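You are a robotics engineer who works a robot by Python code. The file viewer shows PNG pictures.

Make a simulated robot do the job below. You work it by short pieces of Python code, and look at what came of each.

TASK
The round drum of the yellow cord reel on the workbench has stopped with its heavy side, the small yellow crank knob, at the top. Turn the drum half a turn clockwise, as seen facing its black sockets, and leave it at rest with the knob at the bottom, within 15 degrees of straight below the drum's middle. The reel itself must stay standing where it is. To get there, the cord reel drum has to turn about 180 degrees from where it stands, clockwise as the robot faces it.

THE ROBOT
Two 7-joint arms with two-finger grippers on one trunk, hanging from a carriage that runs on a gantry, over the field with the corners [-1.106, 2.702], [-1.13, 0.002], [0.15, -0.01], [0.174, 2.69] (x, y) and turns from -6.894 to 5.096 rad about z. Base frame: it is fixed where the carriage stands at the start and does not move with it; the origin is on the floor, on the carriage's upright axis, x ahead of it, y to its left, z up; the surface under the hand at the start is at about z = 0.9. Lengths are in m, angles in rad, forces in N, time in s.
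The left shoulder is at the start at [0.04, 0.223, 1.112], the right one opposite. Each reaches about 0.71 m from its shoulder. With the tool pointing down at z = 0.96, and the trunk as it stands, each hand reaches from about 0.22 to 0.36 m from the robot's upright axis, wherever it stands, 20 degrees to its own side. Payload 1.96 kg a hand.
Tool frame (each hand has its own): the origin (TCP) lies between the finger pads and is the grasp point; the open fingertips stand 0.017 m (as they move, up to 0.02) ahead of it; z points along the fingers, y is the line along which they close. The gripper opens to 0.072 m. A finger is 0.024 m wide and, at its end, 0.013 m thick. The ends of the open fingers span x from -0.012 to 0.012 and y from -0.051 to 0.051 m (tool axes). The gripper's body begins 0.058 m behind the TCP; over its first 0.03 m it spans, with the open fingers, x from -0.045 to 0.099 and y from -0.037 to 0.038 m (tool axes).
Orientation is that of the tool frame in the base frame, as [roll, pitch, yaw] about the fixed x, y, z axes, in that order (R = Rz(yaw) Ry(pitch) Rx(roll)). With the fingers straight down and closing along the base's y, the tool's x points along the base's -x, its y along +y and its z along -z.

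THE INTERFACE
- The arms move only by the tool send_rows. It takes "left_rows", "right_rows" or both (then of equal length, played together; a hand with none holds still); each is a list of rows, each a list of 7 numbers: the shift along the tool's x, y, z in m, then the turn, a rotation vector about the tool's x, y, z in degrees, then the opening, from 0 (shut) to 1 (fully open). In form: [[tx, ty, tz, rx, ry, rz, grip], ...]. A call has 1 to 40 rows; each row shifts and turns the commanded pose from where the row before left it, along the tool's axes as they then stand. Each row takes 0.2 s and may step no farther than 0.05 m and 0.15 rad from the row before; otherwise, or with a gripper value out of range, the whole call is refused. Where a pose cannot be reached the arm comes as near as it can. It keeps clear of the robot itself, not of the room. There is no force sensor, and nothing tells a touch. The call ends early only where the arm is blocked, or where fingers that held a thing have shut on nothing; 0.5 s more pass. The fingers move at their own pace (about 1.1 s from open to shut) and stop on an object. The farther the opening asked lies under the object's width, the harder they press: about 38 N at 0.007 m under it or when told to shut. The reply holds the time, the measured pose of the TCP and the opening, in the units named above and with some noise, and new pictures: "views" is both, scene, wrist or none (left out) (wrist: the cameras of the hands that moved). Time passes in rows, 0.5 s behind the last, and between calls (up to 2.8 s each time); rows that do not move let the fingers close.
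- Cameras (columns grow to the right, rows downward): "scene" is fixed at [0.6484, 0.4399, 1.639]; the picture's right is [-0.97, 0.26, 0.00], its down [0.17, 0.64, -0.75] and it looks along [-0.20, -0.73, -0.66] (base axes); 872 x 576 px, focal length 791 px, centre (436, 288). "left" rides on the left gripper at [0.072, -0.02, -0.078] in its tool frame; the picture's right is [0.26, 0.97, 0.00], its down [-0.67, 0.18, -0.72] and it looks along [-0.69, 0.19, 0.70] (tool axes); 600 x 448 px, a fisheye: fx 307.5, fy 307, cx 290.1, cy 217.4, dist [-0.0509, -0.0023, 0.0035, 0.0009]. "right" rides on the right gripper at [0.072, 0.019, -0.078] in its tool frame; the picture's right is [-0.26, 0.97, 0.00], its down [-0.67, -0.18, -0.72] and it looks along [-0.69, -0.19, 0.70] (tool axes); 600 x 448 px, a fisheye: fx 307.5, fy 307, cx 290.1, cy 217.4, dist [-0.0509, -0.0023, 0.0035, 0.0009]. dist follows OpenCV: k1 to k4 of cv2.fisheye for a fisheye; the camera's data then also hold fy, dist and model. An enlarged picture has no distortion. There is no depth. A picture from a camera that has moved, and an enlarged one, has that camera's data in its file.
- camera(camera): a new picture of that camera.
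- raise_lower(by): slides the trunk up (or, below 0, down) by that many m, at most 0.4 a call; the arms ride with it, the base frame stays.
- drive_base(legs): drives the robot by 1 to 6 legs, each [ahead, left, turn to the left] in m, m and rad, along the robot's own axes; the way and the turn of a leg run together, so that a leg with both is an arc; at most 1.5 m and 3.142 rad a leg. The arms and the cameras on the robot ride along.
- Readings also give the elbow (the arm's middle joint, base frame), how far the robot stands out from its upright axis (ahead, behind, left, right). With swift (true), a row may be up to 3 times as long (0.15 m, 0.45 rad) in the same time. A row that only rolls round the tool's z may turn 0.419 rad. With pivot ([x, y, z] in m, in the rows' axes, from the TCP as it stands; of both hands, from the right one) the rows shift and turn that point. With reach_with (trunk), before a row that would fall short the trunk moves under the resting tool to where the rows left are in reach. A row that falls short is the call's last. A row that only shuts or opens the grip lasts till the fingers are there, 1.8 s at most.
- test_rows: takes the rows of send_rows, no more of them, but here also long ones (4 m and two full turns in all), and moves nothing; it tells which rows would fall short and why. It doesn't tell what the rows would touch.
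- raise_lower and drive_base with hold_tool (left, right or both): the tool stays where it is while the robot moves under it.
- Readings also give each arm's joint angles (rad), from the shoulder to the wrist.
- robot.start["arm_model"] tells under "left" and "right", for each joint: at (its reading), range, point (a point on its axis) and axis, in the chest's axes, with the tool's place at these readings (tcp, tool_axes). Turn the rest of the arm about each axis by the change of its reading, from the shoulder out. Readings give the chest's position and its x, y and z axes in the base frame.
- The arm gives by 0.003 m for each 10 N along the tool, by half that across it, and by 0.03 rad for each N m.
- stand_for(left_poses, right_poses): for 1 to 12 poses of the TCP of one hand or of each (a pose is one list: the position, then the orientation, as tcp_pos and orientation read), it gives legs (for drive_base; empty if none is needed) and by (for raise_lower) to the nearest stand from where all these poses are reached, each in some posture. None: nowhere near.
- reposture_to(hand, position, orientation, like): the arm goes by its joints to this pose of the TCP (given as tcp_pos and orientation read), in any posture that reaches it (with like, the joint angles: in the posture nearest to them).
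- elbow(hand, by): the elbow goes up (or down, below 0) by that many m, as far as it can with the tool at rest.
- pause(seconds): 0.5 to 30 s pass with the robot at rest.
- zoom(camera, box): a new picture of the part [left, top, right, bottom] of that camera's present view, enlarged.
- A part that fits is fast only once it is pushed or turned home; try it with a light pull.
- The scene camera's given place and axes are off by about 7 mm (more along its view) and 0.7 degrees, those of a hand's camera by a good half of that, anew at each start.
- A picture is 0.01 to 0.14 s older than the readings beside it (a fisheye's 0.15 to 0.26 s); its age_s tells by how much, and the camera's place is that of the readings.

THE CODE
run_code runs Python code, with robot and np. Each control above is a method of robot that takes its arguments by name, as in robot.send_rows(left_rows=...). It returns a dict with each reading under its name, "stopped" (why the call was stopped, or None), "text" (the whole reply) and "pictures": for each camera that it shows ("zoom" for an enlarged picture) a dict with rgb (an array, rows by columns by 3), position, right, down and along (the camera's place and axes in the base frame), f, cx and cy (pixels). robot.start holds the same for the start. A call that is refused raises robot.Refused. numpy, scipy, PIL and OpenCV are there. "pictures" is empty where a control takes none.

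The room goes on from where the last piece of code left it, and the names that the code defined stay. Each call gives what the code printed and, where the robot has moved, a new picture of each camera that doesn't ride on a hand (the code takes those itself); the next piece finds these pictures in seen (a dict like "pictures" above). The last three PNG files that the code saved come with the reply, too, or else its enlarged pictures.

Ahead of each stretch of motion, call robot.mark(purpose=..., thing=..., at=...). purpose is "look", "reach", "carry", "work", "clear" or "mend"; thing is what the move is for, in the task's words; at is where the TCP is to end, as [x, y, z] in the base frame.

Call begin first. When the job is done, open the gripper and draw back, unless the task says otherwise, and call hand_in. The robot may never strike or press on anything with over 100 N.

Request:
begin()

```text
The code runs in /workdir/runs/start0.
t: 0.0
left_tcp_pos: [0.405, 0.1287, 1.256]
left_orientation: [3.141, 0.0, 3.141]
left_width: 0.0718
left_joint angles: [2.808, -0.134, 0.223, 1.016, 0.253, -1.777, 0.009]
left_elbow: [0.1501, 0.1817, 1.3473]
right_tcp_pos: [0.4443, -0.2485, 1.2539]
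right_orientation: [-3.139, 0.0, 3.14]
right_width: 0.0721
right_joint angles: [2.63, 0.087, -0.01, 0.778, -0.25, -1.859, 0.188]
right_elbow: [0.1922, -0.246, 1.3269]
trunk travel left (down, up): [-0.515, 0.325]
robot x, y, heading: [-0.0015, -0.0011, -0.002]
stands out: [0.49, 0.094, 0.28, 0.302]
chest position: [0.0008, 0.0001, 1.1124]
chest axes: [[1.0, 0.0, 0.0], [0.0, 1.0, 0.0], [0.0, 0.0, 1.0]]
at 0 s; pictures: scene
```

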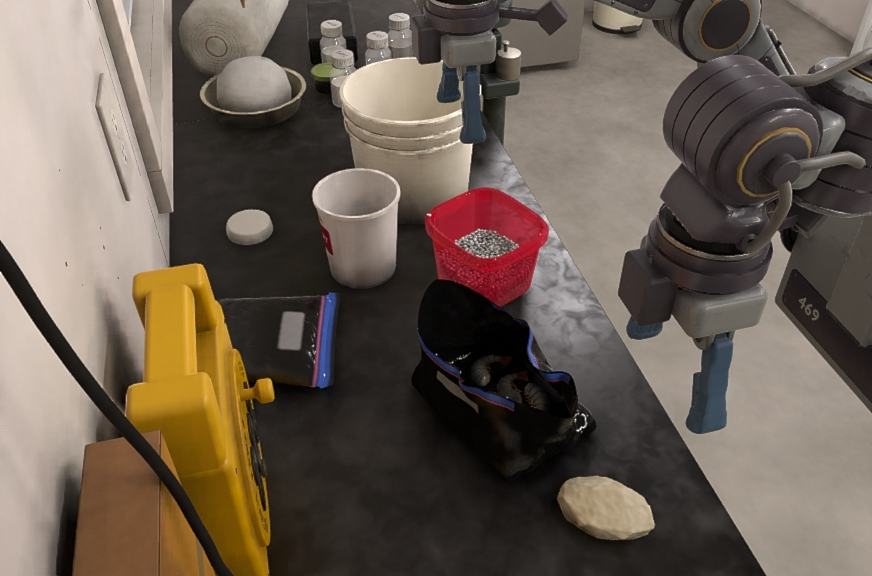

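```python
import json
from PIL import Image
print(robot.start.keys())
print(json.dumps(robot.start['arm_model'])[:4000])
L=robot.camera(camera='left'); R=robot.camera(camera='right')
print(L['text'])
pl=L['pictures']['left']; pr=R['pictures']['right']
print({k:v for k,v in pl.items() if k!='rgb'})
Image.fromarray(pl['rgb']).save('l0.png');Image.fromarray(pr['rgb']).save('r0.png')
Z=robot.zoom(camera='scene',box=[60,240,400,576])
z0=Z['pictures']['zoom'];print({k:v for k,v in z0.items() if k!='rgb'})
Image.fromarray(z0['rgb']).save('z0.png')
```

```text
dict_keys(['stopped', 'text', 't', 'left_tcp_pos', 'left_orientation', 'left_width', 'left_joint angles', 'left_elbow', 'right_tcp_pos', 'right_orientation', 'right_width', 'right_joint angles', 'right_elbow', 'trunk travel left (down, up)', 'robot x, y, heading', 'stands out', 'chest position', 'chest axes', 'pictures', 'arm_model'])
{"left": {"at": [2.80911, -0.13439, 0.22323, 1.01665, 0.2522, -1.77709, 0.00785], "range": [[-1.15192, 2.96706], [-0.40143, 2.56563], [-2.56563, 2.56563], [0.03491, 2.51327], [-1.46608, 1.46608], [-2.00713, 2.00713], [-3.00197, 3.00197]], "point": [[0.04, 0.1579, 0.0], [0.04, 0.2227, 0.0], [0.0653, 0.2122, 0.0733], [0.1496, 0.1817, 0.2345], [0.3369, 0.1293, 0.3021], [0.4048, 0.1288, 0.3164], [0.4048, 0.1288, 0.2614]], "axis": [[0.0, -1.0, 0.0], [-0.9452, 0.0, 0.3264], [-0.3235, 0.1339, -0.9367], [0.2519, 0.9664, 0.0512], [-0.2049, 0.0016, 0.9788], [-0.0079, -1.0, -0.0001], [-0.0001, -0.0001, 1.0]], "slides": [false, false, false, false, false, false, false], "tcp": [0.4048, 0.1288, 0.1434], "tool_axes": [[-1.0, -0.0001, -0.0001], [-0.0001, 1.0, 0.0001], [0.0001, 0.0001, -1.0]]}, "right": {"at": [2.62986, 0.08674, -0.0103, 0.77824, -0.25028, -1.8579, 0.18867], "range": [[-1.15192, 2.96706], [-0.40143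, 2.56563], [-2.56563, 2.56563], [0.03491, 2.51327], [-1.46608, 1.46608], [-2.00713, 2.00713], [-3.00197, 3.00197]], "point": [[0.04, -0.1579, 0.0], [0.04, -0.2227, 0.0], [0.0781, -0.2295, 0.0679], [0.1913, -0.2455, 0.2128], [0.3793, -0.2611, 0.2954], [0.4446, -0.2486, 0.315], [0.4446, -0.2486, 0.26]], "axis": [[0.0, -1.0, 0.0], [0.8719, 0.0, -0.4897], [0.4878, -0.0866, 0.8686], [0.0514, 0.9962, 0.0705], [0.2782, 0.0535, -0.959], [0.1878, -0.9822, -0.0003], [0.0, 0.0003, -1.0]], "slides": [false, false, false, false, false, false, false], "tcp": [0.4446, -0.2485, 0.142], "tool_axes": [[-1.0, -0.0002, 0.0], [-0.0002, 1.0, 0.0003], [0.0, 0.0003, -1.0]]}}
taken
{'position': array([0.3342, 0.1088, 1.3328]), 'right': array([-2.614e-01,  9.653e-01, -2.000e-04]), 'down': array([0.675 , 0.1829, 0.7148]), 'along': array([ 0.69  ,  0.1867, -0.6993]), 'f': 307.5, 'cx': 290.1, 'cy': 217.4, 'fy': 307.0, 'dist': array([-0.0509, -0.0023,  0.0035,  0.0009]), 'model': 'fisheye', 'age_s': 0.182}
{'position': array([0.6484, 0.4399, 1.639 ]), 'right': array([-0.9655,  0.2606,  0.    ]), 'down': array([ 0.1717,  0.6361, -0.7522]), 'along': array([-0.196 , -0.7262, -0.6589]), 'f': 1356.5, 'cx': 747.4, 'cy': 82.3, 'age_s': 0.023}
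at 0 s; pictures: l0.png, r0.png, z0.png
```

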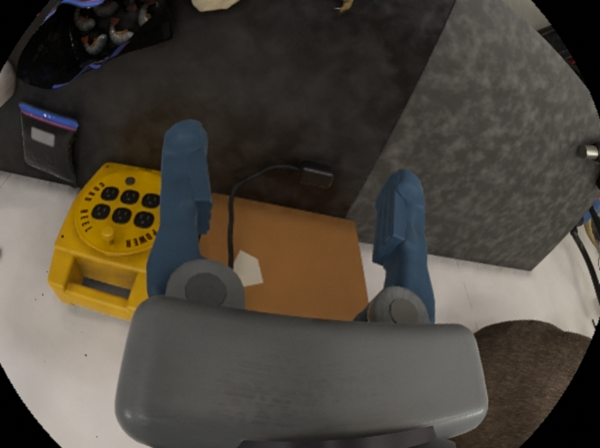

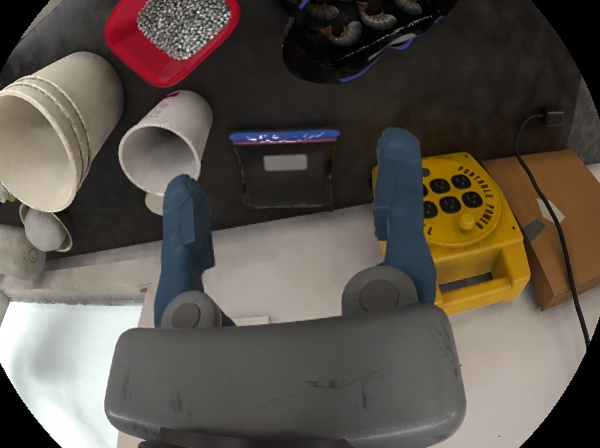

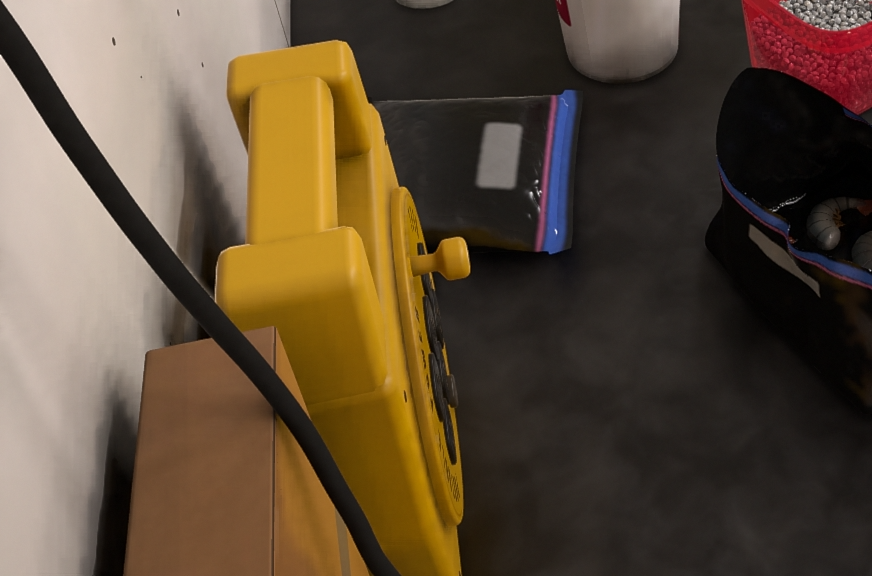

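```python
Z=robot.zoom(camera='left',box=[30,150,210,330]); zl=Z['pictures']['zoom'];print({k:v for k,v in zl.items() if k!='rgb'},zl['rgb'].shape)
Image.fromarray(zl['rgb']).save('zl.png')
Z=robot.zoom(camera='right',box=[365,140,545,320]); zr=Z['pictures']['zoom'];print({k:v for k,v in zr.items() if k!='rgb'},zr['rgb'].shape)
Image.fromarray(zr['rgb']).save('zr.png')
Z=robot.zoom(camera='scene',box=[180,335,330,555]); zs=Z['pictures']['zoom'];print({k:v for k,v in zs.items() if k!='rgb'},zs['rgb'].shape)
Image.fromarray(zs['rgb']).save('zs.png')
```

```text
{'position': array([0.3342, 0.1088, 1.3328]), 'right': array([-2.614e-01,  9.653e-01, -2.000e-04]), 'down': array([0.675 , 0.1829, 0.7148]), 'along': array([ 0.69  ,  0.1867, -0.6993]), 'f': 565.9, 'cx': 751.5, 'cy': 228.6, 'age_s': 0.182} (600, 600, 3)
{'position': array([ 0.375 , -0.2289,  1.3336]), 'right': array([2.621e-01, 9.650e-01, 6.000e-04]), 'down': array([ 0.6738, -0.1833,  0.7158]), 'along': array([ 0.6909, -0.1871, -0.6982]), 'f': 596.9, 'cx': -149.0, 'cy': 259.0, 'age_s': 0.163} (600, 600, 3)
{'position': array([0.6484, 0.4399, 1.639 ]), 'right': array([-0.9655,  0.2606,  0.    ]), 'down': array([ 0.1717,  0.6361, -0.7522]), 'along': array([-0.196 , -0.7262, -0.6589]), 'f': 2071.7, 'cx': 909.9, 'cy': -123.1, 'age_s': 0.023} (576, 872, 3)
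at 0 s; pictures: zl.png, zr.png, zs.png
```

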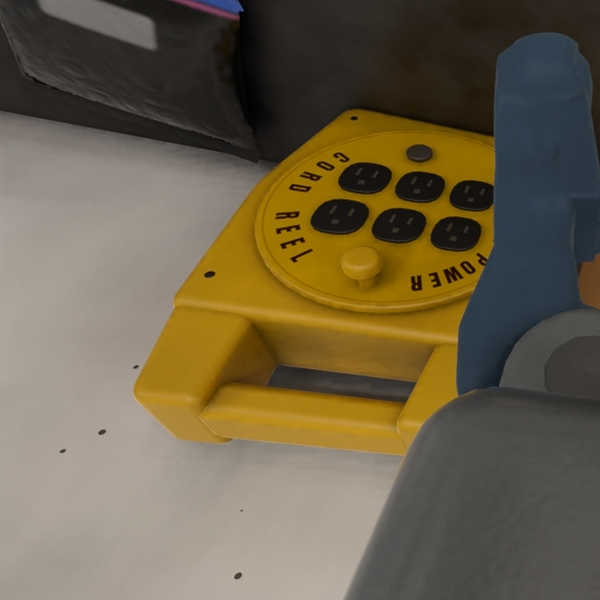

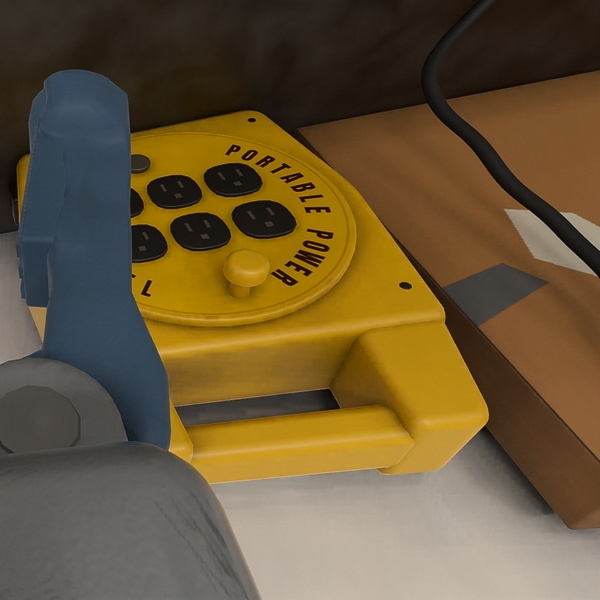

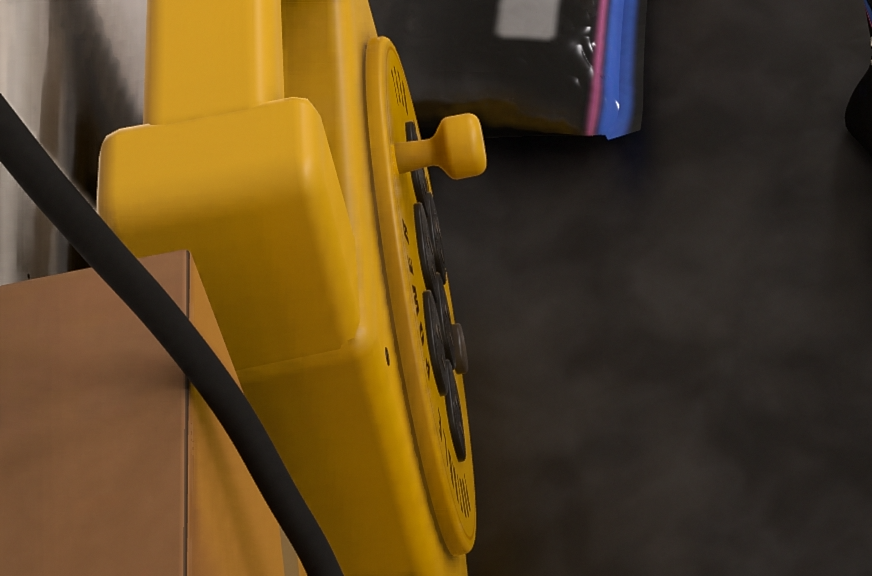

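```python
def ray(p,u,v):
    d=p['along']+p['right']*(u-p['cx'])/p['f']+p['down']*(v-p['cy'])/p.get('fy',p['f'])
    return np.array(p['position']),d/np.linalg.norm(d)
def tri(*obs):
    A=np.zeros((3,3));b=np.zeros(3);rs=[]
    for p,u,v in obs:
        o,d=ray(p,u,v);M=np.eye(3)-np.outer(d,d);A+=M;b+=M@o;rs.append((o,M))
    X=np.linalg.solve(A,b)
    return X,[round(float(np.linalg.norm(M@(X-o))),4) for o,M in rs]
def proj(p,X):
    d=np.array(X)-p['position'];z=d@p['along']
    return p['cx']+p['f']*(d@p['right'])/z,p['cy']+p['f']*(d@p['down'])/z
np.set_printoptions(precision=4,suppress=True)
F={'knobfront':[(zl,360,260),(zr,245,266),(zs,481,146)],
'stem':[(zl,367,284),(zr,240,291),(zs,398,157)],
'button':[(zl,419,152),(zr,138,162),(zs,461,348)],
's_top_mid':[(zl,399,225),(zr,200,230),(zs,428,245)],
's_top_L':[(zl,456,233),(zr,263,219),(zs,437,341)],
's_bot_mid':[(zl,420,187),(zr,174,191)],
's_bot_L':[(zl,473,196),(zr,233,180),(zs,457,411)],
'screwTL':[(zr,405,285),(zs,387,356)]}
for k,o in F.items():
    print(k,*tri(*o), '| hands',*(tri(*o[:2])))
```

```text
knobfront [ 0.6724 -0.0691  1.09  ] [0.0038, 0.008, 0.0054] | hands [ 0.6821 -0.0701  1.0854] [0.0042, 0.0042]
stem [ 0.6986 -0.0691  1.0903] [0.0034, 0.0052, 0.0028] | hands [ 0.7051 -0.0693  1.087 ] [0.0034, 0.0034]
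button [ 0.6944 -0.0859  0.9566] [0.0039, 0.0066, 0.0032] | hands [ 0.7007 -0.0865  0.9517] [0.0046, 0.0046]
s_top_mid [ 0.6963 -0.0713  1.0368] [0.0048, 0.0058, 0.003] | hands [ 0.7045 -0.0711  1.0308] [0.0039, 0.0039]
s_top_L [ 0.6978 -0.0312  1.0341] [0.0043, 0.0069, 0.0035] | hands [ 0.7056 -0.0309  1.0291] [0.0046, 0.0046]
s_bot_mid [ 0.7046 -0.0726  0.9877] [0.0042, 0.0042] | hands [ 0.7046 -0.0726  0.9877] [0.0042, 0.0042]
s_bot_L [ 0.6975 -0.0318  0.992 ] [0.0036, 0.0074, 0.0043] | hands [ 0.7054 -0.032   0.9867] [0.0046, 0.0046]
screwTL [0.7083 0.0179 1.0989] [0.0043, 0.0043] | hands [0.7083 0.0179 1.0989] [0.0043, 0.0043]
at 0 s; pictures: none, as the robot has not moved
```

```python
Z=robot.zoom(camera='left',box=[10,0,230,130]); bl=Z['pictures']['zoom'];Image.fromarray(bl['rgb']).save('bl.png')
Z=robot.zoom(camera='right',box=[260,0,480,130]); br=Z['pictures']['zoom'];Image.fromarray(br['rgb']).save('br.png')
Z=robot.zoom(camera='scene',box=[390,260,690,490]); bs=Z['pictures']['zoom']
def gam(a,g=0.55): return (255*(a/255.)**g).astype(np.uint8)
Image.fromarray(gam(bl['rgb'])).save('bl.png');Image.fromarray(gam(br['rgb'])).save('br.png');Image.fromarray(gam(bs['rgb'])).save('bs.png')
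S0=robot.start['pictures']['scene']
def onz(p,u,v,z=0.9):
    o,d=ray(p,u,v);return o+d*(z-o[2])/d[2]
for uv in [(412,380),(510,478),(595,425),(765,575),(550,230),(168,265),(172,20),(605,510),(330,388),(338,293),(362,275),(490,295)]:
    print(uv,onz(S0,*uv))
```

```text
(412, 380) [ 0.5031 -0.2137  0.9   ]
(510, 478) [ 0.4327 -0.0435  0.9   ]
(595, 425) [ 0.311 -0.088  0.9  ]
(765, 575) [0.2239 0.1328 0.9   ]
(550, 230) [ 0.2228 -0.4601  0.9   ]
(168, 265) [ 0.7946 -0.5264  0.9   ]
(172, 20) [ 0.7727 -1.4409  0.9   ]
(605, 510) [0.3477 0.0219 0.9   ]
(330, 388) [ 0.6043 -0.2273  0.9   ]
(338, 293) [ 0.5645 -0.4002  0.9   ]
(362, 275) [ 0.5243 -0.4299  0.9   ]
(490, 295) [ 0.3593 -0.3404  0.9   ]
at 0 s; pictures: bl.png, br.png, bs.png
```

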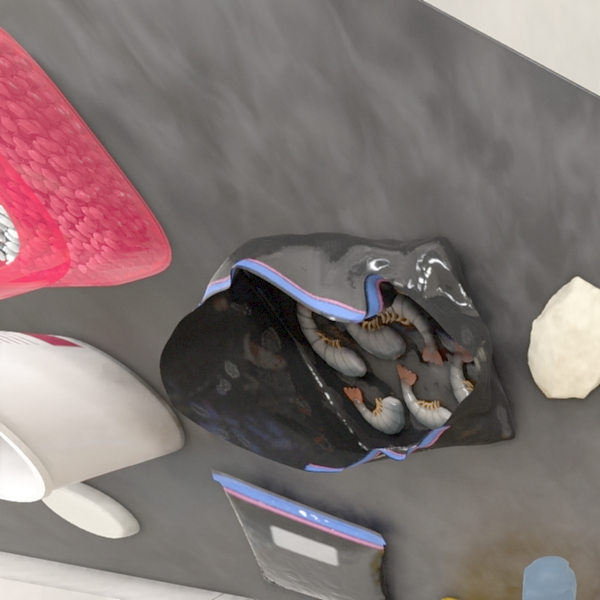

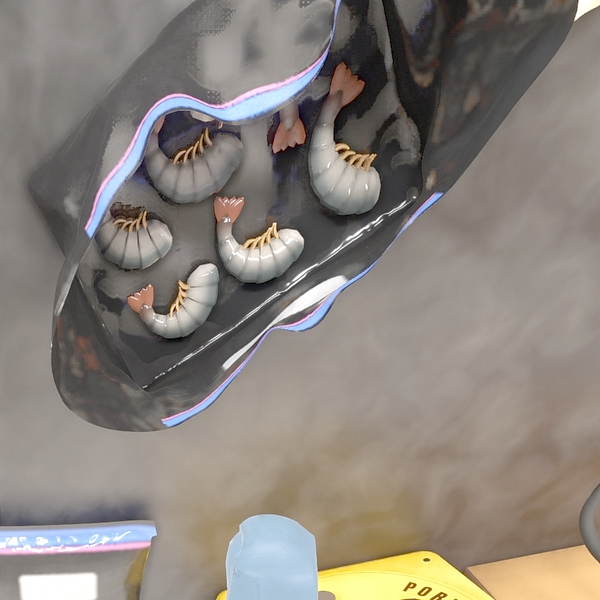

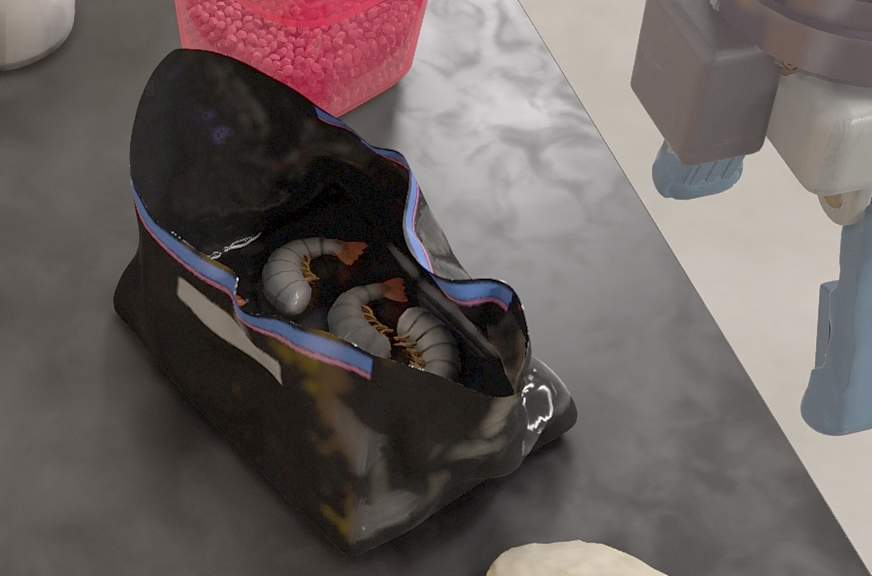

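```python
F['bagA']=[(bl,307,467),(br,162,423),(bs,132,183)]
F['bagB']=[(bl,449,427),(br,441,193),(bs,372,359)]
F['bagC']=[(bl,200,303),(br,88,235),(bs,316,108)]
F['tail1']=[(bl,352,396),(br,141,297)]
F['tail2']=[(bl,406,376),(br,229,208),(bs,352,252)]
for k in ['bagA','bagB','bagC','tail1','tail2']:
    o=F[k];print(k,*tri(*o),'| hands',*tri(*o[:2]))
print(tri((bl,352,396),(br,229,208),(bs,352,252)))
print(tri((bl,406,376),(br,346,84),(bs,394,291)))
print(tri((bl,163,370),(br,70,410),(bs,180,50)))
```

```text
bagA [ 0.5016 -0.2017  0.9931] [0.0028, 0.0067, 0.0053] | hands [ 0.507  -0.2046  0.9866] [0.0033, 0.0033]
bagB [ 0.432  -0.0636  0.9981] [0.005, 0.0073, 0.0059] | hands [ 0.4365 -0.0629  0.9888] [0.0038, 0.0038]
bagC [ 0.4033 -0.2251  0.992 ] [0.0053, 0.008, 0.0056] | hands [ 0.4069 -0.2278  0.9826] [0.0051, 0.0051]
tail1 [ 0.4583 -0.2007  0.9004] [0.0025, 0.0025] | hands [ 0.4583 -0.2007  0.9004] [0.0025, 0.0025]
tail2 [ 0.4141 -0.1408  0.9548] [0.0275, 0.0153, 0.0218] | hands [ 0.4275 -0.1417  0.8981] [0.0037, 0.0037]
(array([ 0.4206, -0.1485,  0.9784]), [0.0137, 0.0088, 0.0141])
(array([ 0.3997, -0.1037,  0.9828]), [0.0119, 0.0081, 0.0076])
(array([ 0.4597, -0.2536,  1.0191]), [0.0169, 0.0172, 0.0025])
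at 0 s; pictures: none, as the robot has not moved
```

```python
Z=robot.zoom(camera='scene',box=[580,40,872,450]); g1=Z['pictures']['zoom'];Image.fromarray(gam(g1['rgb'],.7)).save('g1.png')
Z=robot.zoom(camera='scene',box=[380,0,610,152]); g2=Z['pictures']['zoom'];Image.fromarray(gam(g2['rgb'],.7)).save('g2.png')
Z=robot.zoom(camera='scene',box=[215,362,302,420]); k1=Z['pictures']['zoom'];Image.fromarray(k1['rgb']).save('k1.png')
for p in (g1,g2,k1): print(p['f'],p['cx'],p['cy'],p['rgb'].shape)
```

```text
1111.6 259.5 348.4 (576, 872, 3)
2998.5 212.4 1091.4 (576, 872, 3)
7858.2 2198.8 -734.9 (576, 872, 3)
at 0 s; pictures: g1.png, g2.png, k1.png
```

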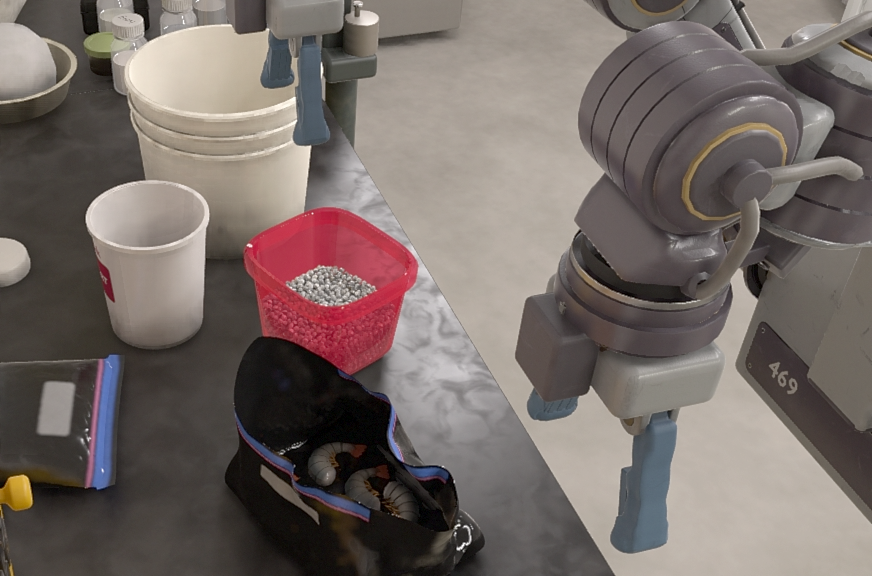

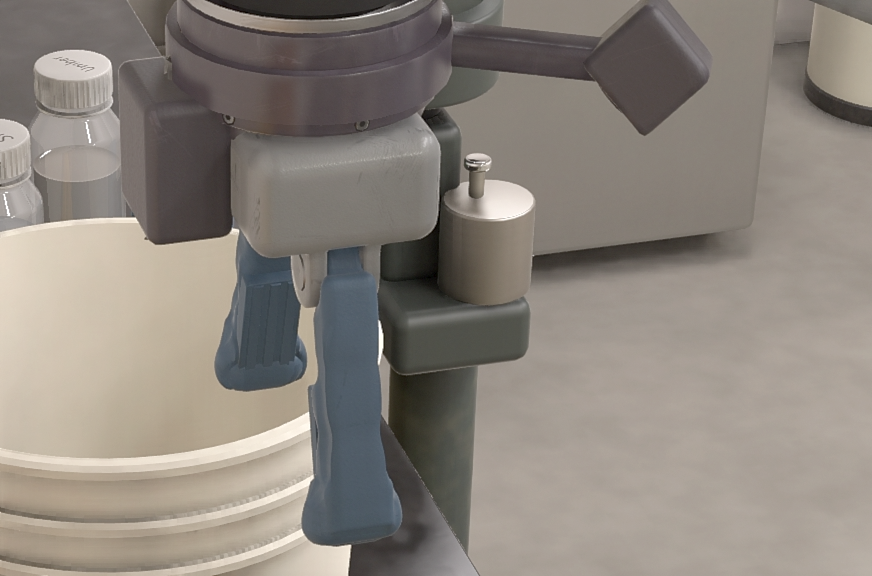

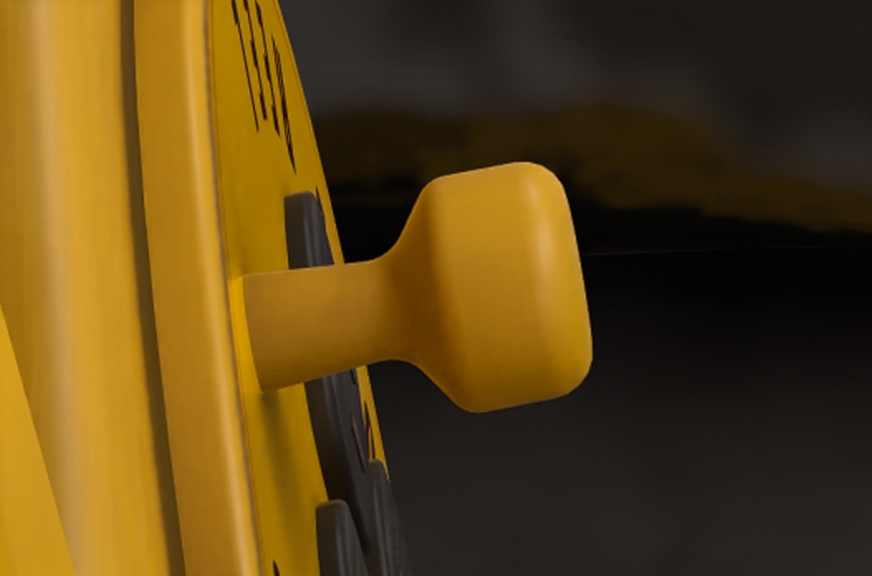

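```python
from scipy.spatial.transform import Rotation as Rot
from scipy.optimize import least_squares
st=robot.start
def pose(r,h): return np.array(r[h+'_tcp_pos']),Rot.from_euler('xyz',r[h+'_orientation']).as_matrix()
for h,p in (('left',g1),('right',g2)):
    P,Rm=pose(st,h)
    for q in [(0,0.051,0.011),(0,0.038,0.017),(0,-0.038,0.017)]:
        print(h,q,np.round(proj(p,P+Rm@np.array(q)),1))
Z=robot.zoom(camera='left',box=[65,155,175,265]); l2=Z['pictures']['zoom'];Image.fromarray(l2['rgb']).resize((1200,1200),Image.LANCZOS).save('l2.png')
Z=robot.zoom(camera='right',box=[410,142,525,257]); r2=Z['pictures']['zoom'];Image.fromarray(r2['rgb']).resize((1200,1200),Image.LANCZOS).save('r2.png')
```

```text
left (0, 0.051, 0.011) [634.  547.9]
left (0, 0.038, 0.017) [616.7 534.5]
left (0, -0.038, 0.017) [542.9 421.2]
right (0, 0.051, 0.011) [333.5 532.3]
right (0, 0.038, 0.017) [318.5 527.3]
right (0, -0.038, 0.017) [240.5 389.9]
at 0 s; pictures: l2.png, r2.png
```

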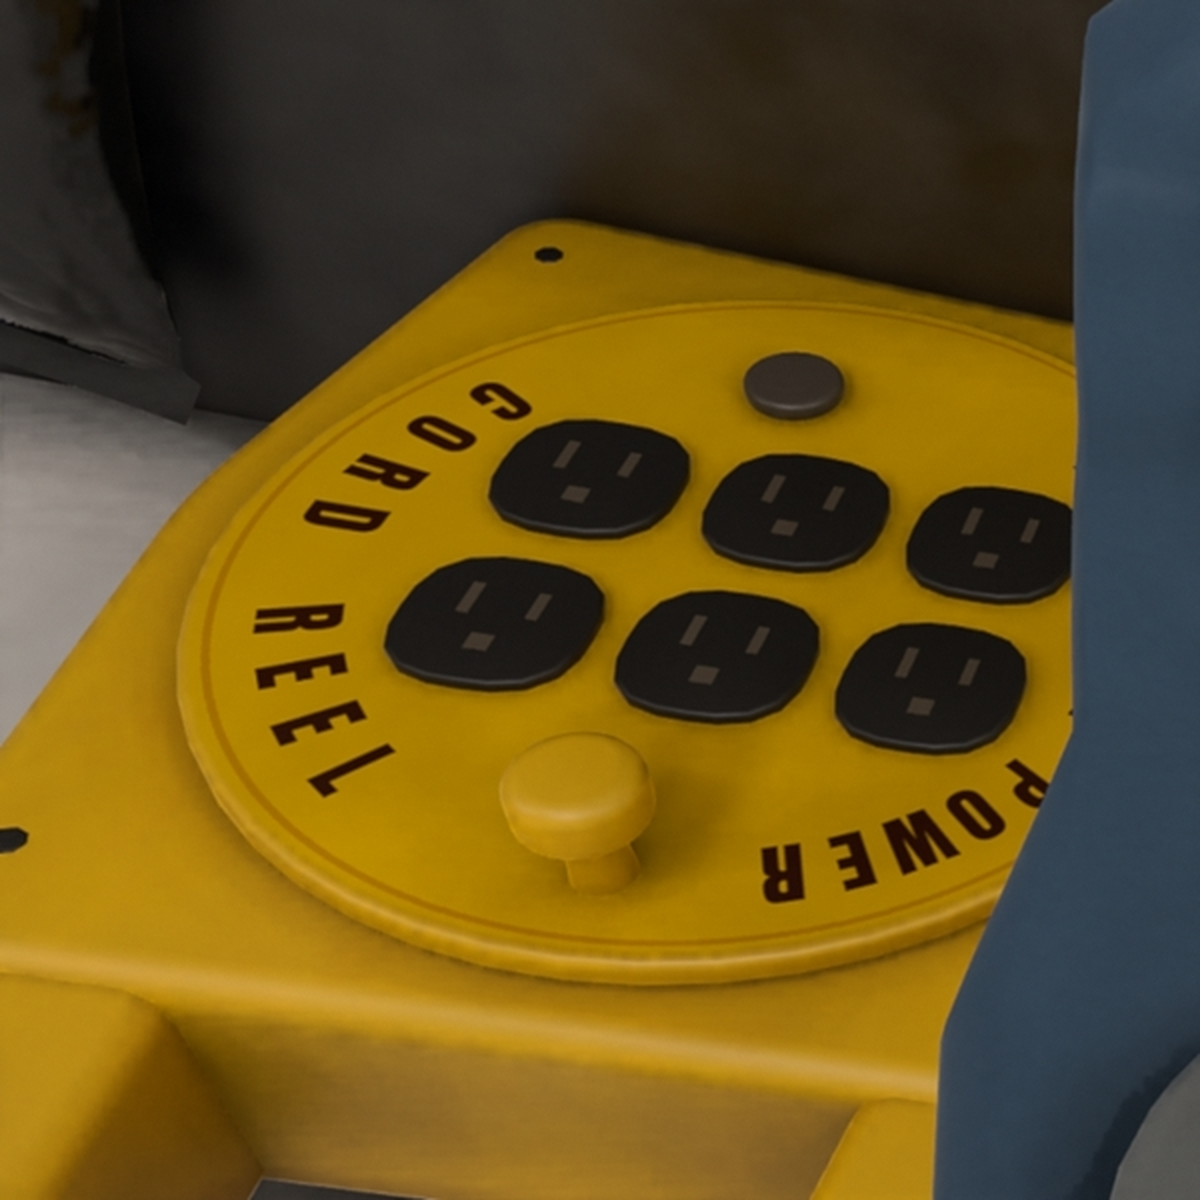

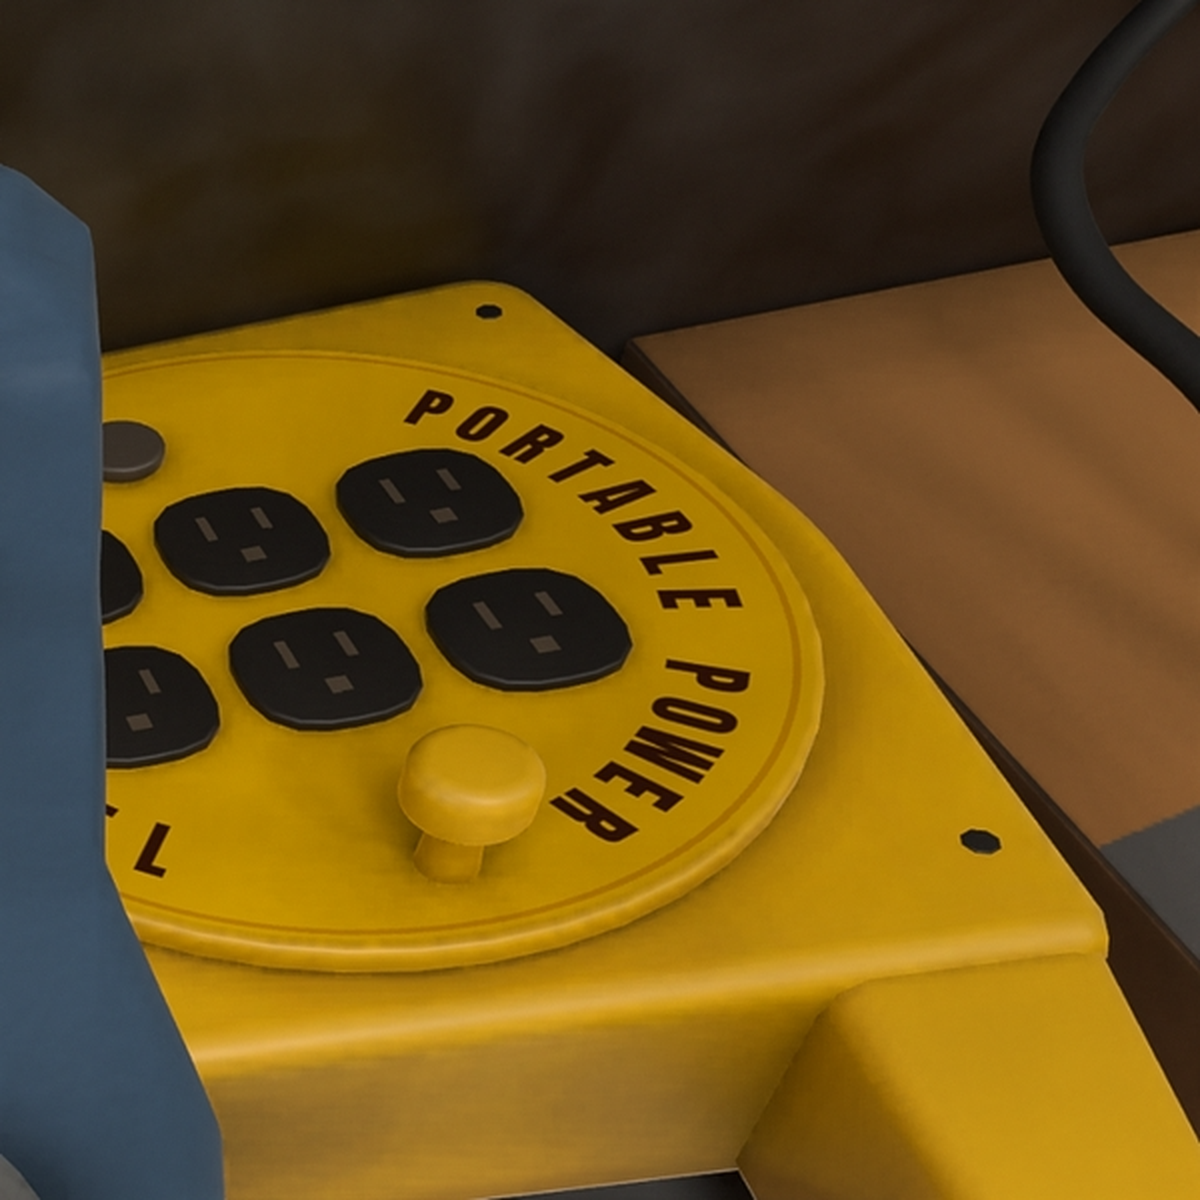

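```python
from scipy.ndimage import map_coordinates
def corr(p,c):
    q=dict(p);M=np.stack([p['right'],p['down'],p['along']],1)
    M2=M@Rot.from_rotvec(c[3:]).as_matrix()
    q['position']=np.array(p['position'])+M@c[:3];q['right'],q['down'],q['along']=M2.T
    return q
H=lambda u,v:((u+.5)/2-.5,(v+.5)/2-.5)
def snap(p,pts,c,w=4):
    out=[];im=p['rgb'][:,:,1].astype(float)
    for u,v in pts:
        n=np.array([u-c[0],(v-c[1])*2.]);n/=np.linalg.norm(n)
        s=np.arange(-w,w+.1,.25)
        f=lambda s:map_coordinates(im,[v+s*n[1],u+s*n[0]],order=1)
        k=np.argmin(2*f(s)-f(s-2.5)-f(s+2.5));out.append((u+s[k]*n[0],v+s[k]*n[1]))
    return out
ringL=snap(l2,[H(*x) for x in [(205,655),(215,595),(250,525),(330,430),(450,358),(600,315),(760,304),(900,317),(1040,362),(240,760),(330,850),(480,918),(660,943),(830,926),(950,888)]],(350,310))
ringR=snap(r2,[H(*x) for x in [(130,367),(290,355),(450,373),(620,435),(740,530),(797,660),(770,770),(680,855),(540,915),(370,933),(200,915)]],(160,320))
# observations: (camera name, picture, point name, u, v, sigma px)
OB=[]
for n,uv in zip(['tR','tM','tL','bR','bM','bL','kf','ks','sBR','sTR'],[(478,641),(704,675),(921,706),(575,494),(784,527),(986,560),(575,775),(604,872),(548,255),(5,840)]): OB.append(('left',l2,n,*H(*uv),1.5 if n[0]=='k' else .7))
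for n,uv in zip(['tR','tM','tL','bM','bL','kf','ks','sBL','sTL'],[(139,722),(340,684),(545,644),(254,553),(444,515),(475,765),(448,862),(488,312),(980,841)]): OB.append(('right',r2,n,*H(*uv),1.5 if n[0]=='k' else .7))
OB+= [('scene',k1,'ks',252,333,5),('scene',k1,'kf',582,275,5),('scene',zs,'sTL',387,356,1.2)]
for k in ['bagA','bagB','bagC']:
    for cn,(p,u,v) in zip(['left','right','scene'],F[k]): OB.append((cn,p,k,u,v,{'left':2,'right':3,'scene':5}[cn]))
OB+=[('scene',g1,'fl',640,550,1.5),('scene',g2,'fr',352,543,2.5),('scene',g1,'fl2',552,419,2),('scene',g2,'fr2',260,389,2.5)]
RING=[('left',l2,u,v) for u,v in ringL]+[('right',r2,u,v) for u,v in ringR]
P0=dict(left=np.zeros(6),right=np.zeros(6),scene=np.zeros(6),C=np.array([.70,-.072,1.012]),yaw=np.zeros(1),th=np.array([-.03]),rr=np.array([.095]),rk=np.array([.077]),thk=np.array([-.03]),kl=np.array([.031]),
 pin=np.array([.04,.028,-.015,.003]),scr=np.array([.09,.09,-.095,-.008]),bagA=np.array([.5,-.2,.99]),bagB=np.array([.43,-.06,.99]),bagC=np.array([.4,-.22,.99]),fz=np.array([.013,.017]))
def pack(P): return np.concatenate([P[k] for k in P0])
def unpack(x):
    P={};i=0
    for k in P0: n=len(P0[k]);P[k]=x[i:i+n];i+=n
    return P
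def frame(P):
    y=P['yaw'][0];a=np.array([np.cos(y),np.sin(y),0]);rt=np.array([np.sin(y),-np.cos(y),0]);return a,rt,np.array([0,0,1.])
def dp(P,r,u,o,th):
    a,rt,up=frame(P);c,s=np.cos(th),np.sin(th)
    return P['C']+(r*c+u*s)*rt+(u*c-r*s)*up-o*a
def point(P,n):
    if n in P: return P[n]
    if n[0]=='f':
        p,Rm=pose(st,'left' if n[1]=='l' else 'right');return p+Rm@(np.array([0,.051,P['fz'][0]]) if len(n)==2 else np.array([0,-.040,P['fz'][1]]))
    if n[0]=='k': return dp(P,0,P['rk'][0],P['kl'][0] if n=='kf' else 0,P['thk'][0])
    if n[0]=='s': return dp(P,P['scr'][0]*(1 if n[2]=='R' else -1),P['scr'][1 if n[1]=='T' else 2],P['scr'][3],0)
    return dp(P,P['pin'][0]*{'R':1,'M':0,'L':-1}[n[1]],P['pin'][1 if n[0]=='t' else 2],P['pin'][3],P['th'][0])
def res(x):
    P=unpack(x);r=[]
    for cn,p,n,u,v,s in OB:
        a,b=proj(corr(p,P[cn]),point(P,n));r+=[(a-u)/s,(b-v)/s]
    a=frame(P)[0]
    for cn,p,u,v in RING:
        o,d=ray(corr(p,P[cn]),u,v);X=o+d*((P['C']-o)@a)/(d@a);r.append((np.linalg.norm(X-P['C'])-P['rr'][0])/.0007)
    for cn,sp,sr in (('left',.0025,.005),('right',.0025,.005),('scene',.005,.008)):
        r+=list(P[cn][:3]/sp)+list(P[cn][3:]/sr)
    r+=[(P['fz'][0]-.013)/.003,(P['fz'][1]-.017)/.003,(P['pin'][3]-.003)/.001]
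    return np.array(r)
sol=least_squares(res,pack(P0),x_scale=.01,loss='soft_l1',f_scale=2);PF=unpack(sol.x)
sd=unpack(np.sqrt(np.diag(np.linalg.inv(sol.jac.T@sol.jac))))
for k in PF: print(k,PF[k],sd[k])
print(np.round(res(sol.x),1))
print(point(PF,'kf'))
```

```text
left [-0.0014  0.0045 -0.0001  0.0166 -0.0029 -0.0052] [0.002  0.0023 0.0017 0.0037 0.0033 0.0039]
right [-0.0018  0.0002 -0.0003  0.0239  0.0012 -0.0005] [0.0024 0.0017 0.0016 0.0035 0.0037 0.0033]
scene [-0.0049  0.0034 -0.001   0.0027  0.0004 -0.0054] [0.003  0.0026 0.0024 0.0035 0.0042 0.004 ]
C [ 0.6999 -0.0731  1.0063] [0.0015 0.0021 0.0031]
yaw [-0.0076] [0.0041]
th [-0.04] [0.0039]
rr [0.0931] [0.0007]
rk [0.0787] [0.0008]
thk [-0.0377] [0.0044]
kl [0.0283] [0.0007]
pin [ 0.0402  0.0319 -0.0113  0.0052] [0.0003 0.0007 0.0007 0.0006]
scr [ 0.0919  0.0861 -0.1001 -0.0093] [0.0005 0.0009 0.0012 0.0007]
bagA [ 0.4998 -0.2042  0.9921] [0.0018 0.0028 0.0038]
bagB [ 0.4303 -0.0654  0.9971] [0.0017 0.0021 0.0033]
bagC [ 0.4012 -0.2275  0.9936] [0.0018 0.0029 0.0037]
fz [0.015  0.0185] [0.0019 0.0019]
[-1.3 -1.6 -1.  -1.2 -0.6  0.4  1.   0.1  1.3  1.5  1.   2.  -1.1 -0.7
 -0.6  0.2 -4.4 -3.7  1.9  1.2  1.2  1.2  0.4 -0.8  1.  -2.3 -2.3  1.9
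 -2.6 -0.1  0.9 -1.1  0.3  0.4  3.6 -2.1 -1.4  1.3  2.7  0.2 -1.5  0.4
 -0.3 -0.2  0.7 -0.6  0.   0.4  0.  -1.  -0.7  0.1  0.1 -0.   0.   0.8
 -0.2  1.3 -0.6 -1.   0.4 -0.1  0.4  0.4  0.6 -0.3 -1.6 -0.3 -0.6 -0.1
 -0.3 -0.9 -0.8  0.   5.1  0.6  0.2 -0.7 -2.  -0.1  0.5  0.7  0.4 -0.3
 -1.1  0.   0.5  0.5  0.3 -0.5 -0.2  0.1  0.6  0.6  0.1 -0.7 -0.6  1.8
 -0.   3.3 -0.6 -1.  -0.7  0.1 -0.1  4.8  0.2 -0.1 -1.   0.7 -0.2  0.3
  0.1 -0.7  0.7  0.5  2.2]
[ 0.6715 -0.0699  1.085 ]
at 0 s; pictures: none, as the robot has not moved
```

```python
P0['lean']=np.zeros(1)
for n,v in dict(qTL=[-.09,.086],qTR=[.09,.086],qBL=[-.09,-.1],qBR=[.09,-.1]).items(): P0[n]=np.array(v)
P0['scr']=np.array([-.008])
def frame(P):
    M=Rot.from_euler('yz',[P['lean'][0],P['yaw'][0]]).as_matrix();return M[:,0],-M[:,1],M[:,2]
_pt=point
def point(P,n):
    if n[0]=='s' and n not in P: return dp(P,*P['q'+n[1:]],P['scr'][0],0)
    return _pt(P,n)
sol=least_squares(res,pack(P0),x_scale=.01,loss='soft_l1',f_scale=2);PF=unpack(sol.x)
sd=unpack(np.sqrt(np.diag(np.linalg.inv(sol.jac.T@sol.jac))))
for k in PF: print(k,PF[k],sd[k])
print(np.round(res(sol.x),1))
print(point(PF,'kf'))
AM=st['arm_model']
def fk(h,q,chest=np.array(st['chest position'])):
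    m=AM[h];Rm=np.eye(3);t=np.zeros(3);pts=[];axs=[]
    for i in range(7):
        p=np.array(m['point'][i]);a=np.array(m['axis'][i]);a=a/np.linalg.norm(a)
        pts.append(Rm@p+t+chest);axs.append(Rm@a)
        Ri=Rot.from_rotvec(a*(q[i]-m['at'][i])).as_matrix()
        t=Rm@(p-Ri@p)+t;Rm=Rm@Ri
    return Rm@np.array(m['tcp'])+t+chest,Rm@np.array(m['tool_axes']).T,np.array(pts),np.array(axs)
print(fk('right',st['right_joint angles'])[:3])
```

```text
left [-0.0035  0.0017 -0.0016 -0.0031  0.0014 -0.0013] [0.0022 0.002  0.0019 0.0039 0.0038 0.0037]
right [ 0.0005 -0.0025 -0.0029  0.0043 -0.0052 -0.0026] [0.0023 0.0018 0.0019 0.004  0.0044 0.0035]
scene [-0.0008  0.     -0.0022 -0.0017 -0.0066  0.0032] [0.003  0.0026 0.0024 0.0035 0.0042 0.004 ]
C [ 0.7025 -0.0731  1.0115] [0.0016 0.0022 0.0028]
yaw [-0.0126] [0.0045]
th [-0.0374] [0.0044]
rr [0.0912] [0.0007]
rk [0.0764] [0.0008]
thk [-0.037] [0.0051]
kl [0.0291] [0.0006]
pin [ 0.0402  0.0288 -0.0144  0.0032] [0.0002 0.0007 0.0007 0.0005]
scr [-0.0078] [0.0006]
bagA [ 0.5039 -0.2044  0.9904] [0.0018 0.0028 0.0036]
bagB [ 0.4339 -0.0654  0.9953] [0.0017 0.0022 0.0033]
bagC [ 0.4049 -0.2277  0.9894] [0.0018 0.0028 0.0035]
fz [0.0153 0.0189] [0.0019 0.0019]
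lean [0.004] [0.006]
qTL [-0.0921  0.0837] [0.0006 0.0009]
qTR [0.092  0.0839] [0.0008 0.001 ]
qBL [-0.0852 -0.0965] [0.001  0.0012]
qBR [ 0.0848 -0.0958] [0.001  0.0012]
[-0.2 -0.4  0.1 -0.5  0.   0.5 -0.2 -0.8  0.2  0.3 -0.1  0.4 -0.8 -0.6
  0.2  0.2  0.  -0.   0.  -0.   0.7  0.4 -0.4 -0.1  0.2 -0.1 -0.3  0.6
 -0.4 -0.1  1.2 -1.2 -0.2  0.2  0.   0.  -0.1  0.2  1.   0.1 -1.7 -0.4
  0.3  0.2  0.3 -0.6  0.2  0.2 -0.4 -0.4 -1.  -0.1  0.3 -0.  -0.3  1.2
 -0.5  1.  -0.3 -0.8  0.1  0.8  0.5  0.2  0.8 -0.2 -1.4 -0.5 -0.4 -0.1
  0.2 -0.3 -0.3  0.1  4.5 -0.2 -0.3 -0.3 -0.1  0.2  0.3  0.  -0.2 -0.4
 -0.4 -0.  -0.3 -0.3  0.2 -0.   0.3  0.2  0.1 -0.  -0.1  0.  -1.4  0.7
 -0.6 -0.6  0.3 -0.3  0.2 -1.  -1.1  0.9 -1.  -0.5 -0.2  0.  -0.4 -0.2
 -0.8  0.4  0.8  0.6  0.2]
[ 0.6737 -0.0699  1.0879]
(array([ 0.4452, -0.2484,  1.2545]), array([[-1.    , -0.0007, -0.0007],
       [-0.0007,  1.    ,  0.0005],
       [ 0.0007,  0.0005, -1.    ]]), array([[ 0.0408, -0.1578,  1.1124],
       [ 0.0408, -0.2226,  1.1124],
       [ 0.0789, -0.2294,  1.1803],
       [ 0.1921, -0.2455,  1.3252],
       [ 0.38  , -0.2611,  1.4079],
       [ 0.4453, -0.2486,  1.4275],
       [ 0.4453, -0.2486,  1.3725]]))
at 0 s; pictures: none, as the robot has not moved
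```

```python
from scipy.spatial.transform import Slerp
def sm(s): s=np.clip(s,0,1);return s*s*(3-2*s)
def orient(pitch,yaw,roll):
    # tool z pitched down, yawed; closing line tangential to the drum circle at angle roll (clockwise from the top)
    p,y,r=np.radians([pitch,yaw,roll])
    z=np.array([np.cos(p)*np.cos(y),np.cos(p)*np.sin(y),-np.sin(p)])
    rad=np.array([0,-np.sin(r),np.cos(r)])
    yy=np.cross(rad,z);yy/=np.linalg.norm(yy)
    return np.stack([np.cross(yy,z),yy,z],1)
def knob(P,phi,o=.0225): return dp(P,0,P['rk'][0],o,np.radians(phi))
def rows_from(p,Rm,poses):
    rows=[]
    for q,Q,g in poses:
        rows.append([*map(float,Rm.T@(q-p)),*map(float,np.degrees(Rot.from_matrix(Rm.T@Q).as_rotvec())),float(g)]);p,Rm=q,Q
    return rows
def ik(h,p,Rm,q0,chest=np.array(st['chest position']),w=.002):
    lo,hi=np.array(AM[h]['range']).T
    def f(q):
        a,B,_,_=fk(h,q,chest);return np.r_[(a-p)*5,Rot.from_matrix(B@Rm.T).as_rotvec(),w*(q-q0)]
    s=least_squares(f,np.clip(q0,lo+1e-4,hi-1e-4),bounds=(lo,hi));return s.x,np.linalg.norm(s.fun[:6])
def crank(P,pit=(22,22,32),yaw=(5,-5,0),roll=(-2,180),back=.008,n=18):
    out=[];ph0=np.degrees(P['thk'][0])
    for s in np.linspace(0,1,n+1):
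        Q=orient(np.polyval(np.polyfit([0,.5,1],pit,2),s),np.polyval(np.polyfit([0,.5,1],yaw,2),s),roll[0]+(roll[1]-roll[0])*s)
        out.append((knob(P,ph0+(180-ph0)*s)-back*Q[:,2],Q,.3))
    return out
def lin(p,Rm,q,Q,n,g0,g1):
    sl=Slerp([0,1],Rot.from_matrix([Rm,Q]));return [(p+(q-p)*s,sl(s).as_matrix(),g0+(g1-g0)*s) for s in np.linspace(0,1,n+1)[1:]]
p0,R0=pose(st,'right')
cr=crank(PF)
path=lin(p0,R0,cr[0][0]-.06*cr[0][1][:,2],cr[0][1],10,1,.6)+cr
q=np.array(st['right_joint angles'])
for p,Q,g in path:
    q,e=ik('right',p,Q,q);pts=fk('right',q)[2];print(np.round(p,3),np.round(q,2),round(e,3),'el',np.round(pts[3],2),'j5',np.round(pts[4],3),'j6',np.round(pts[5],3))
T=robot.test_rows(right_rows=rows_from(p0,R0,path));print(T)
```

```text
[ 0.462 -0.231  1.24 ] [ 2.69  0.05 -0.03  0.93 -0.28 -1.64  0.21] 0.0 el [ 0.18 -0.24  1.33] j5 [ 0.375 -0.247  1.399] j6 [ 0.441 -0.231  1.412]
[ 0.479 -0.214  1.226] [ 2.73 -0.   -0.05  1.06 -0.29 -1.43  0.23] 0.0 el [ 0.17 -0.22  1.34] j5 [ 0.371 -0.232  1.388] j6 [ 0.438 -0.215  1.394]
[ 0.496 -0.197  1.212] [ 2.75 -0.06 -0.07  1.17 -0.29 -1.22  0.23] 0.0 el [ 0.17 -0.21  1.34] j5 [ 0.369 -0.216  1.374] j6 [ 0.436 -0.199  1.374]
[ 0.514 -0.179  1.198] [ 2.76 -0.11 -0.07  1.26 -0.27 -1.01  0.23] 0.0 el [ 0.16 -0.2   1.34] j5 [ 0.367 -0.199  1.358] j6 [ 0.435 -0.183  1.352]
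[ 0.531 -0.162  1.184] [ 2.76 -0.16 -0.06  1.34 -0.25 -0.81  0.23] 0.0 el [ 0.16 -0.18  1.34] j5 [ 0.368 -0.182  1.339] j6 [ 0.434 -0.167  1.327]
[ 0.548 -0.145  1.17 ] [ 2.75 -0.21 -0.05  1.4  -0.22 -0.61  0.24] 0.0 el [ 0.16 -0.17  1.34] j5 [ 0.37  -0.165  1.319] j6 [ 0.435 -0.151  1.3  ]
[ 0.566 -0.127  1.156] [ 2.71 -0.27 -0.04  1.44 -0.18 -0.41  0.26] 0.0 el [ 0.17 -0.15  1.33] j5 [ 0.374 -0.147  1.295] j6 [ 0.438 -0.136  1.272]
[ 0.583 -0.11   1.141] [ 2.66 -0.32 -0.02  1.46 -0.12 -0.22  0.28] 0.0 el [ 0.18 -0.14  1.32] j5 [ 0.38  -0.129  1.27 ] j6 [ 0.443 -0.12   1.242]
[ 0.6   -0.093  1.127] [ 2.59 -0.37 -0.01  1.45 -0.06 -0.05  0.31] 0.0 el [ 0.19 -0.13  1.3 ] j5 [ 0.387 -0.111  1.241] j6 [ 0.449 -0.105  1.211]
[ 0.617 -0.076  1.113] [ 2.49 -0.4   0.02  1.41  0.05  0.11  0.32] 0.0 el [ 0.21 -0.12  1.29] j5 [ 0.397 -0.092  1.211] j6 [ 0.458 -0.09   1.178]
[ 0.673 -0.071  1.091] [ 2.2  -0.37 -0.05  1.01  0.07 -0.01  0.26] 0.0 el [ 0.25 -0.13  1.23] j5 [ 0.449 -0.091  1.181] j6 [ 0.513 -0.085  1.156]
[ 0.673 -0.084  1.09 ] [ 2.21 -0.32  0.02  1.04  0.13  0.01  0.4 ] 0.0 el [ 0.26 -0.14  1.24] j5 [ 0.448 -0.096  1.18 ] j6 [ 0.512 -0.093  1.154]
[ 0.672 -0.097  1.087] [ 2.21 -0.28  0.08  1.07  0.19  0.05  0.53] 0.0 el [ 0.26 -0.15  1.24] j5 [ 0.448 -0.102  1.177] j6 [ 0.511 -0.101  1.149]
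[ 0.672 -0.109  1.082] [ 2.21 -0.23  0.14  1.09  0.25  0.08  0.66] 0.0 el [ 0.26 -0.16  1.24] j5 [ 0.448 -0.108  1.173] j6 [ 0.511 -0.109  1.143]
[ 0.672 -0.12   1.074] [ 2.19 -0.19  0.2   1.1   0.29  0.12  0.79] 0.0 el [ 0.26 -0.17  1.24] j5 [ 0.449 -0.114  1.168] j6 [ 0.51  -0.116  1.136]
[ 0.672 -0.13   1.065] [ 2.17 -0.14  0.26  1.11  0.33  0.16  0.91] 0.0 el [ 0.27 -0.18  1.24] j5 [ 0.45  -0.12   1.161] j6 [ 0.51  -0.123  1.126]
[ 0.672 -0.138  1.054] [ 2.15 -0.1   0.31  1.12  0.37  0.2   1.02] 0.0 el [ 0.27 -0.19  1.23] j5 [ 0.452 -0.125  1.153] j6 [ 0.51  -0.128  1.116]
[ 0.672 -0.143  1.042] [ 2.11 -0.06  0.37  1.11  0.4   0.24  1.14] 0.0 el [ 0.28 -0.2   1.22] j5 [ 0.454 -0.129  1.144] j6 [ 0.511 -0.132  1.104]
[ 0.672 -0.147  1.029] [ 2.07 -0.03  0.42  1.11  0.43  0.27  1.24] 0.0 el [ 0.28 -0.2   1.22] j5 [ 0.456 -0.132  1.134] j6 [ 0.511 -0.134  1.093]
[ 0.672 -0.149  1.016] [2.03 0.   0.48 1.09 0.45 0.31 1.35] 0.0 el [ 0.29 -0.21  1.21] j5 [ 0.458 -0.133  1.125] j6 [ 0.512 -0.135  1.081]
[ 0.672 -0.148  1.003] [1.98 0.03 0.54 1.07 0.47 0.33 1.46] 0.0 el [ 0.29 -0.22  1.2 ] j5 [ 0.46  -0.133  1.115] j6 [ 0.513 -0.133  1.069]
[ 0.672 -0.144  0.99 ] [1.93 0.05 0.6  1.04 0.48 0.35 1.56] 0.0 el [ 0.29 -0.22  1.18] j5 [ 0.463 -0.132  1.105] j6 [ 0.513 -0.13   1.058]
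[ 0.672 -0.139  0.977] [1.88 0.06 0.67 1.01 0.5  0.37 1.67] 0.0 el [ 0.3  -0.22  1.17] j5 [ 0.465 -0.129  1.096] j6 [ 0.515 -0.125  1.048]
[ 0.672 -0.131  0.966] [1.83 0.06 0.74 0.97 0.51 0.38 1.77] 0.0 el [ 0.3  -0.22  1.16] j5 [ 0.467 -0.125  1.089] j6 [ 0.516 -0.119  1.04 ]
[ 0.672 -0.122  0.957] [1.78 0.06 0.82 0.92 0.53 0.39 1.87] 0.0 el [ 0.3  -0.22  1.15] j5 [ 0.469 -0.12   1.083] j6 [ 0.517 -0.111  1.034]
[ 0.672 -0.111  0.949] [1.73 0.05 0.9  0.87 0.54 0.39 1.97] 0.0 el [ 0.3  -0.21  1.14] j5 [ 0.472 -0.114  1.078] j6 [ 0.519 -0.102  1.029]
[ 0.672 -0.099  0.944] [1.69 0.03 0.99 0.81 0.56 0.38 2.07] 0.0 el [ 0.3  -0.21  1.13] j5 [ 0.474 -0.107  1.076] j6 [ 0.521 -0.093  1.027]
[ 0.673 -0.086  0.94 ] [1.64 0.01 1.08 0.73 0.57 0.37 2.17] 0.0 el [ 0.3  -0.2   1.12] j5 [ 0.476 -0.099  1.076] j6 [ 0.523 -0.083  1.028]
[ 0.673 -0.073  0.939] [ 1.61 -0.03  1.18  0.64  0.59  0.35  2.27] 0.0 el [ 0.3  -0.19  1.11] j5 [ 0.479 -0.091  1.079] j6 [ 0.526 -0.073  1.031]
{'stopped': None, 'text': 'every row is in reach', 'every row is in reach': '', 'pictures': {}}
at 0 s; pictures: scene
```

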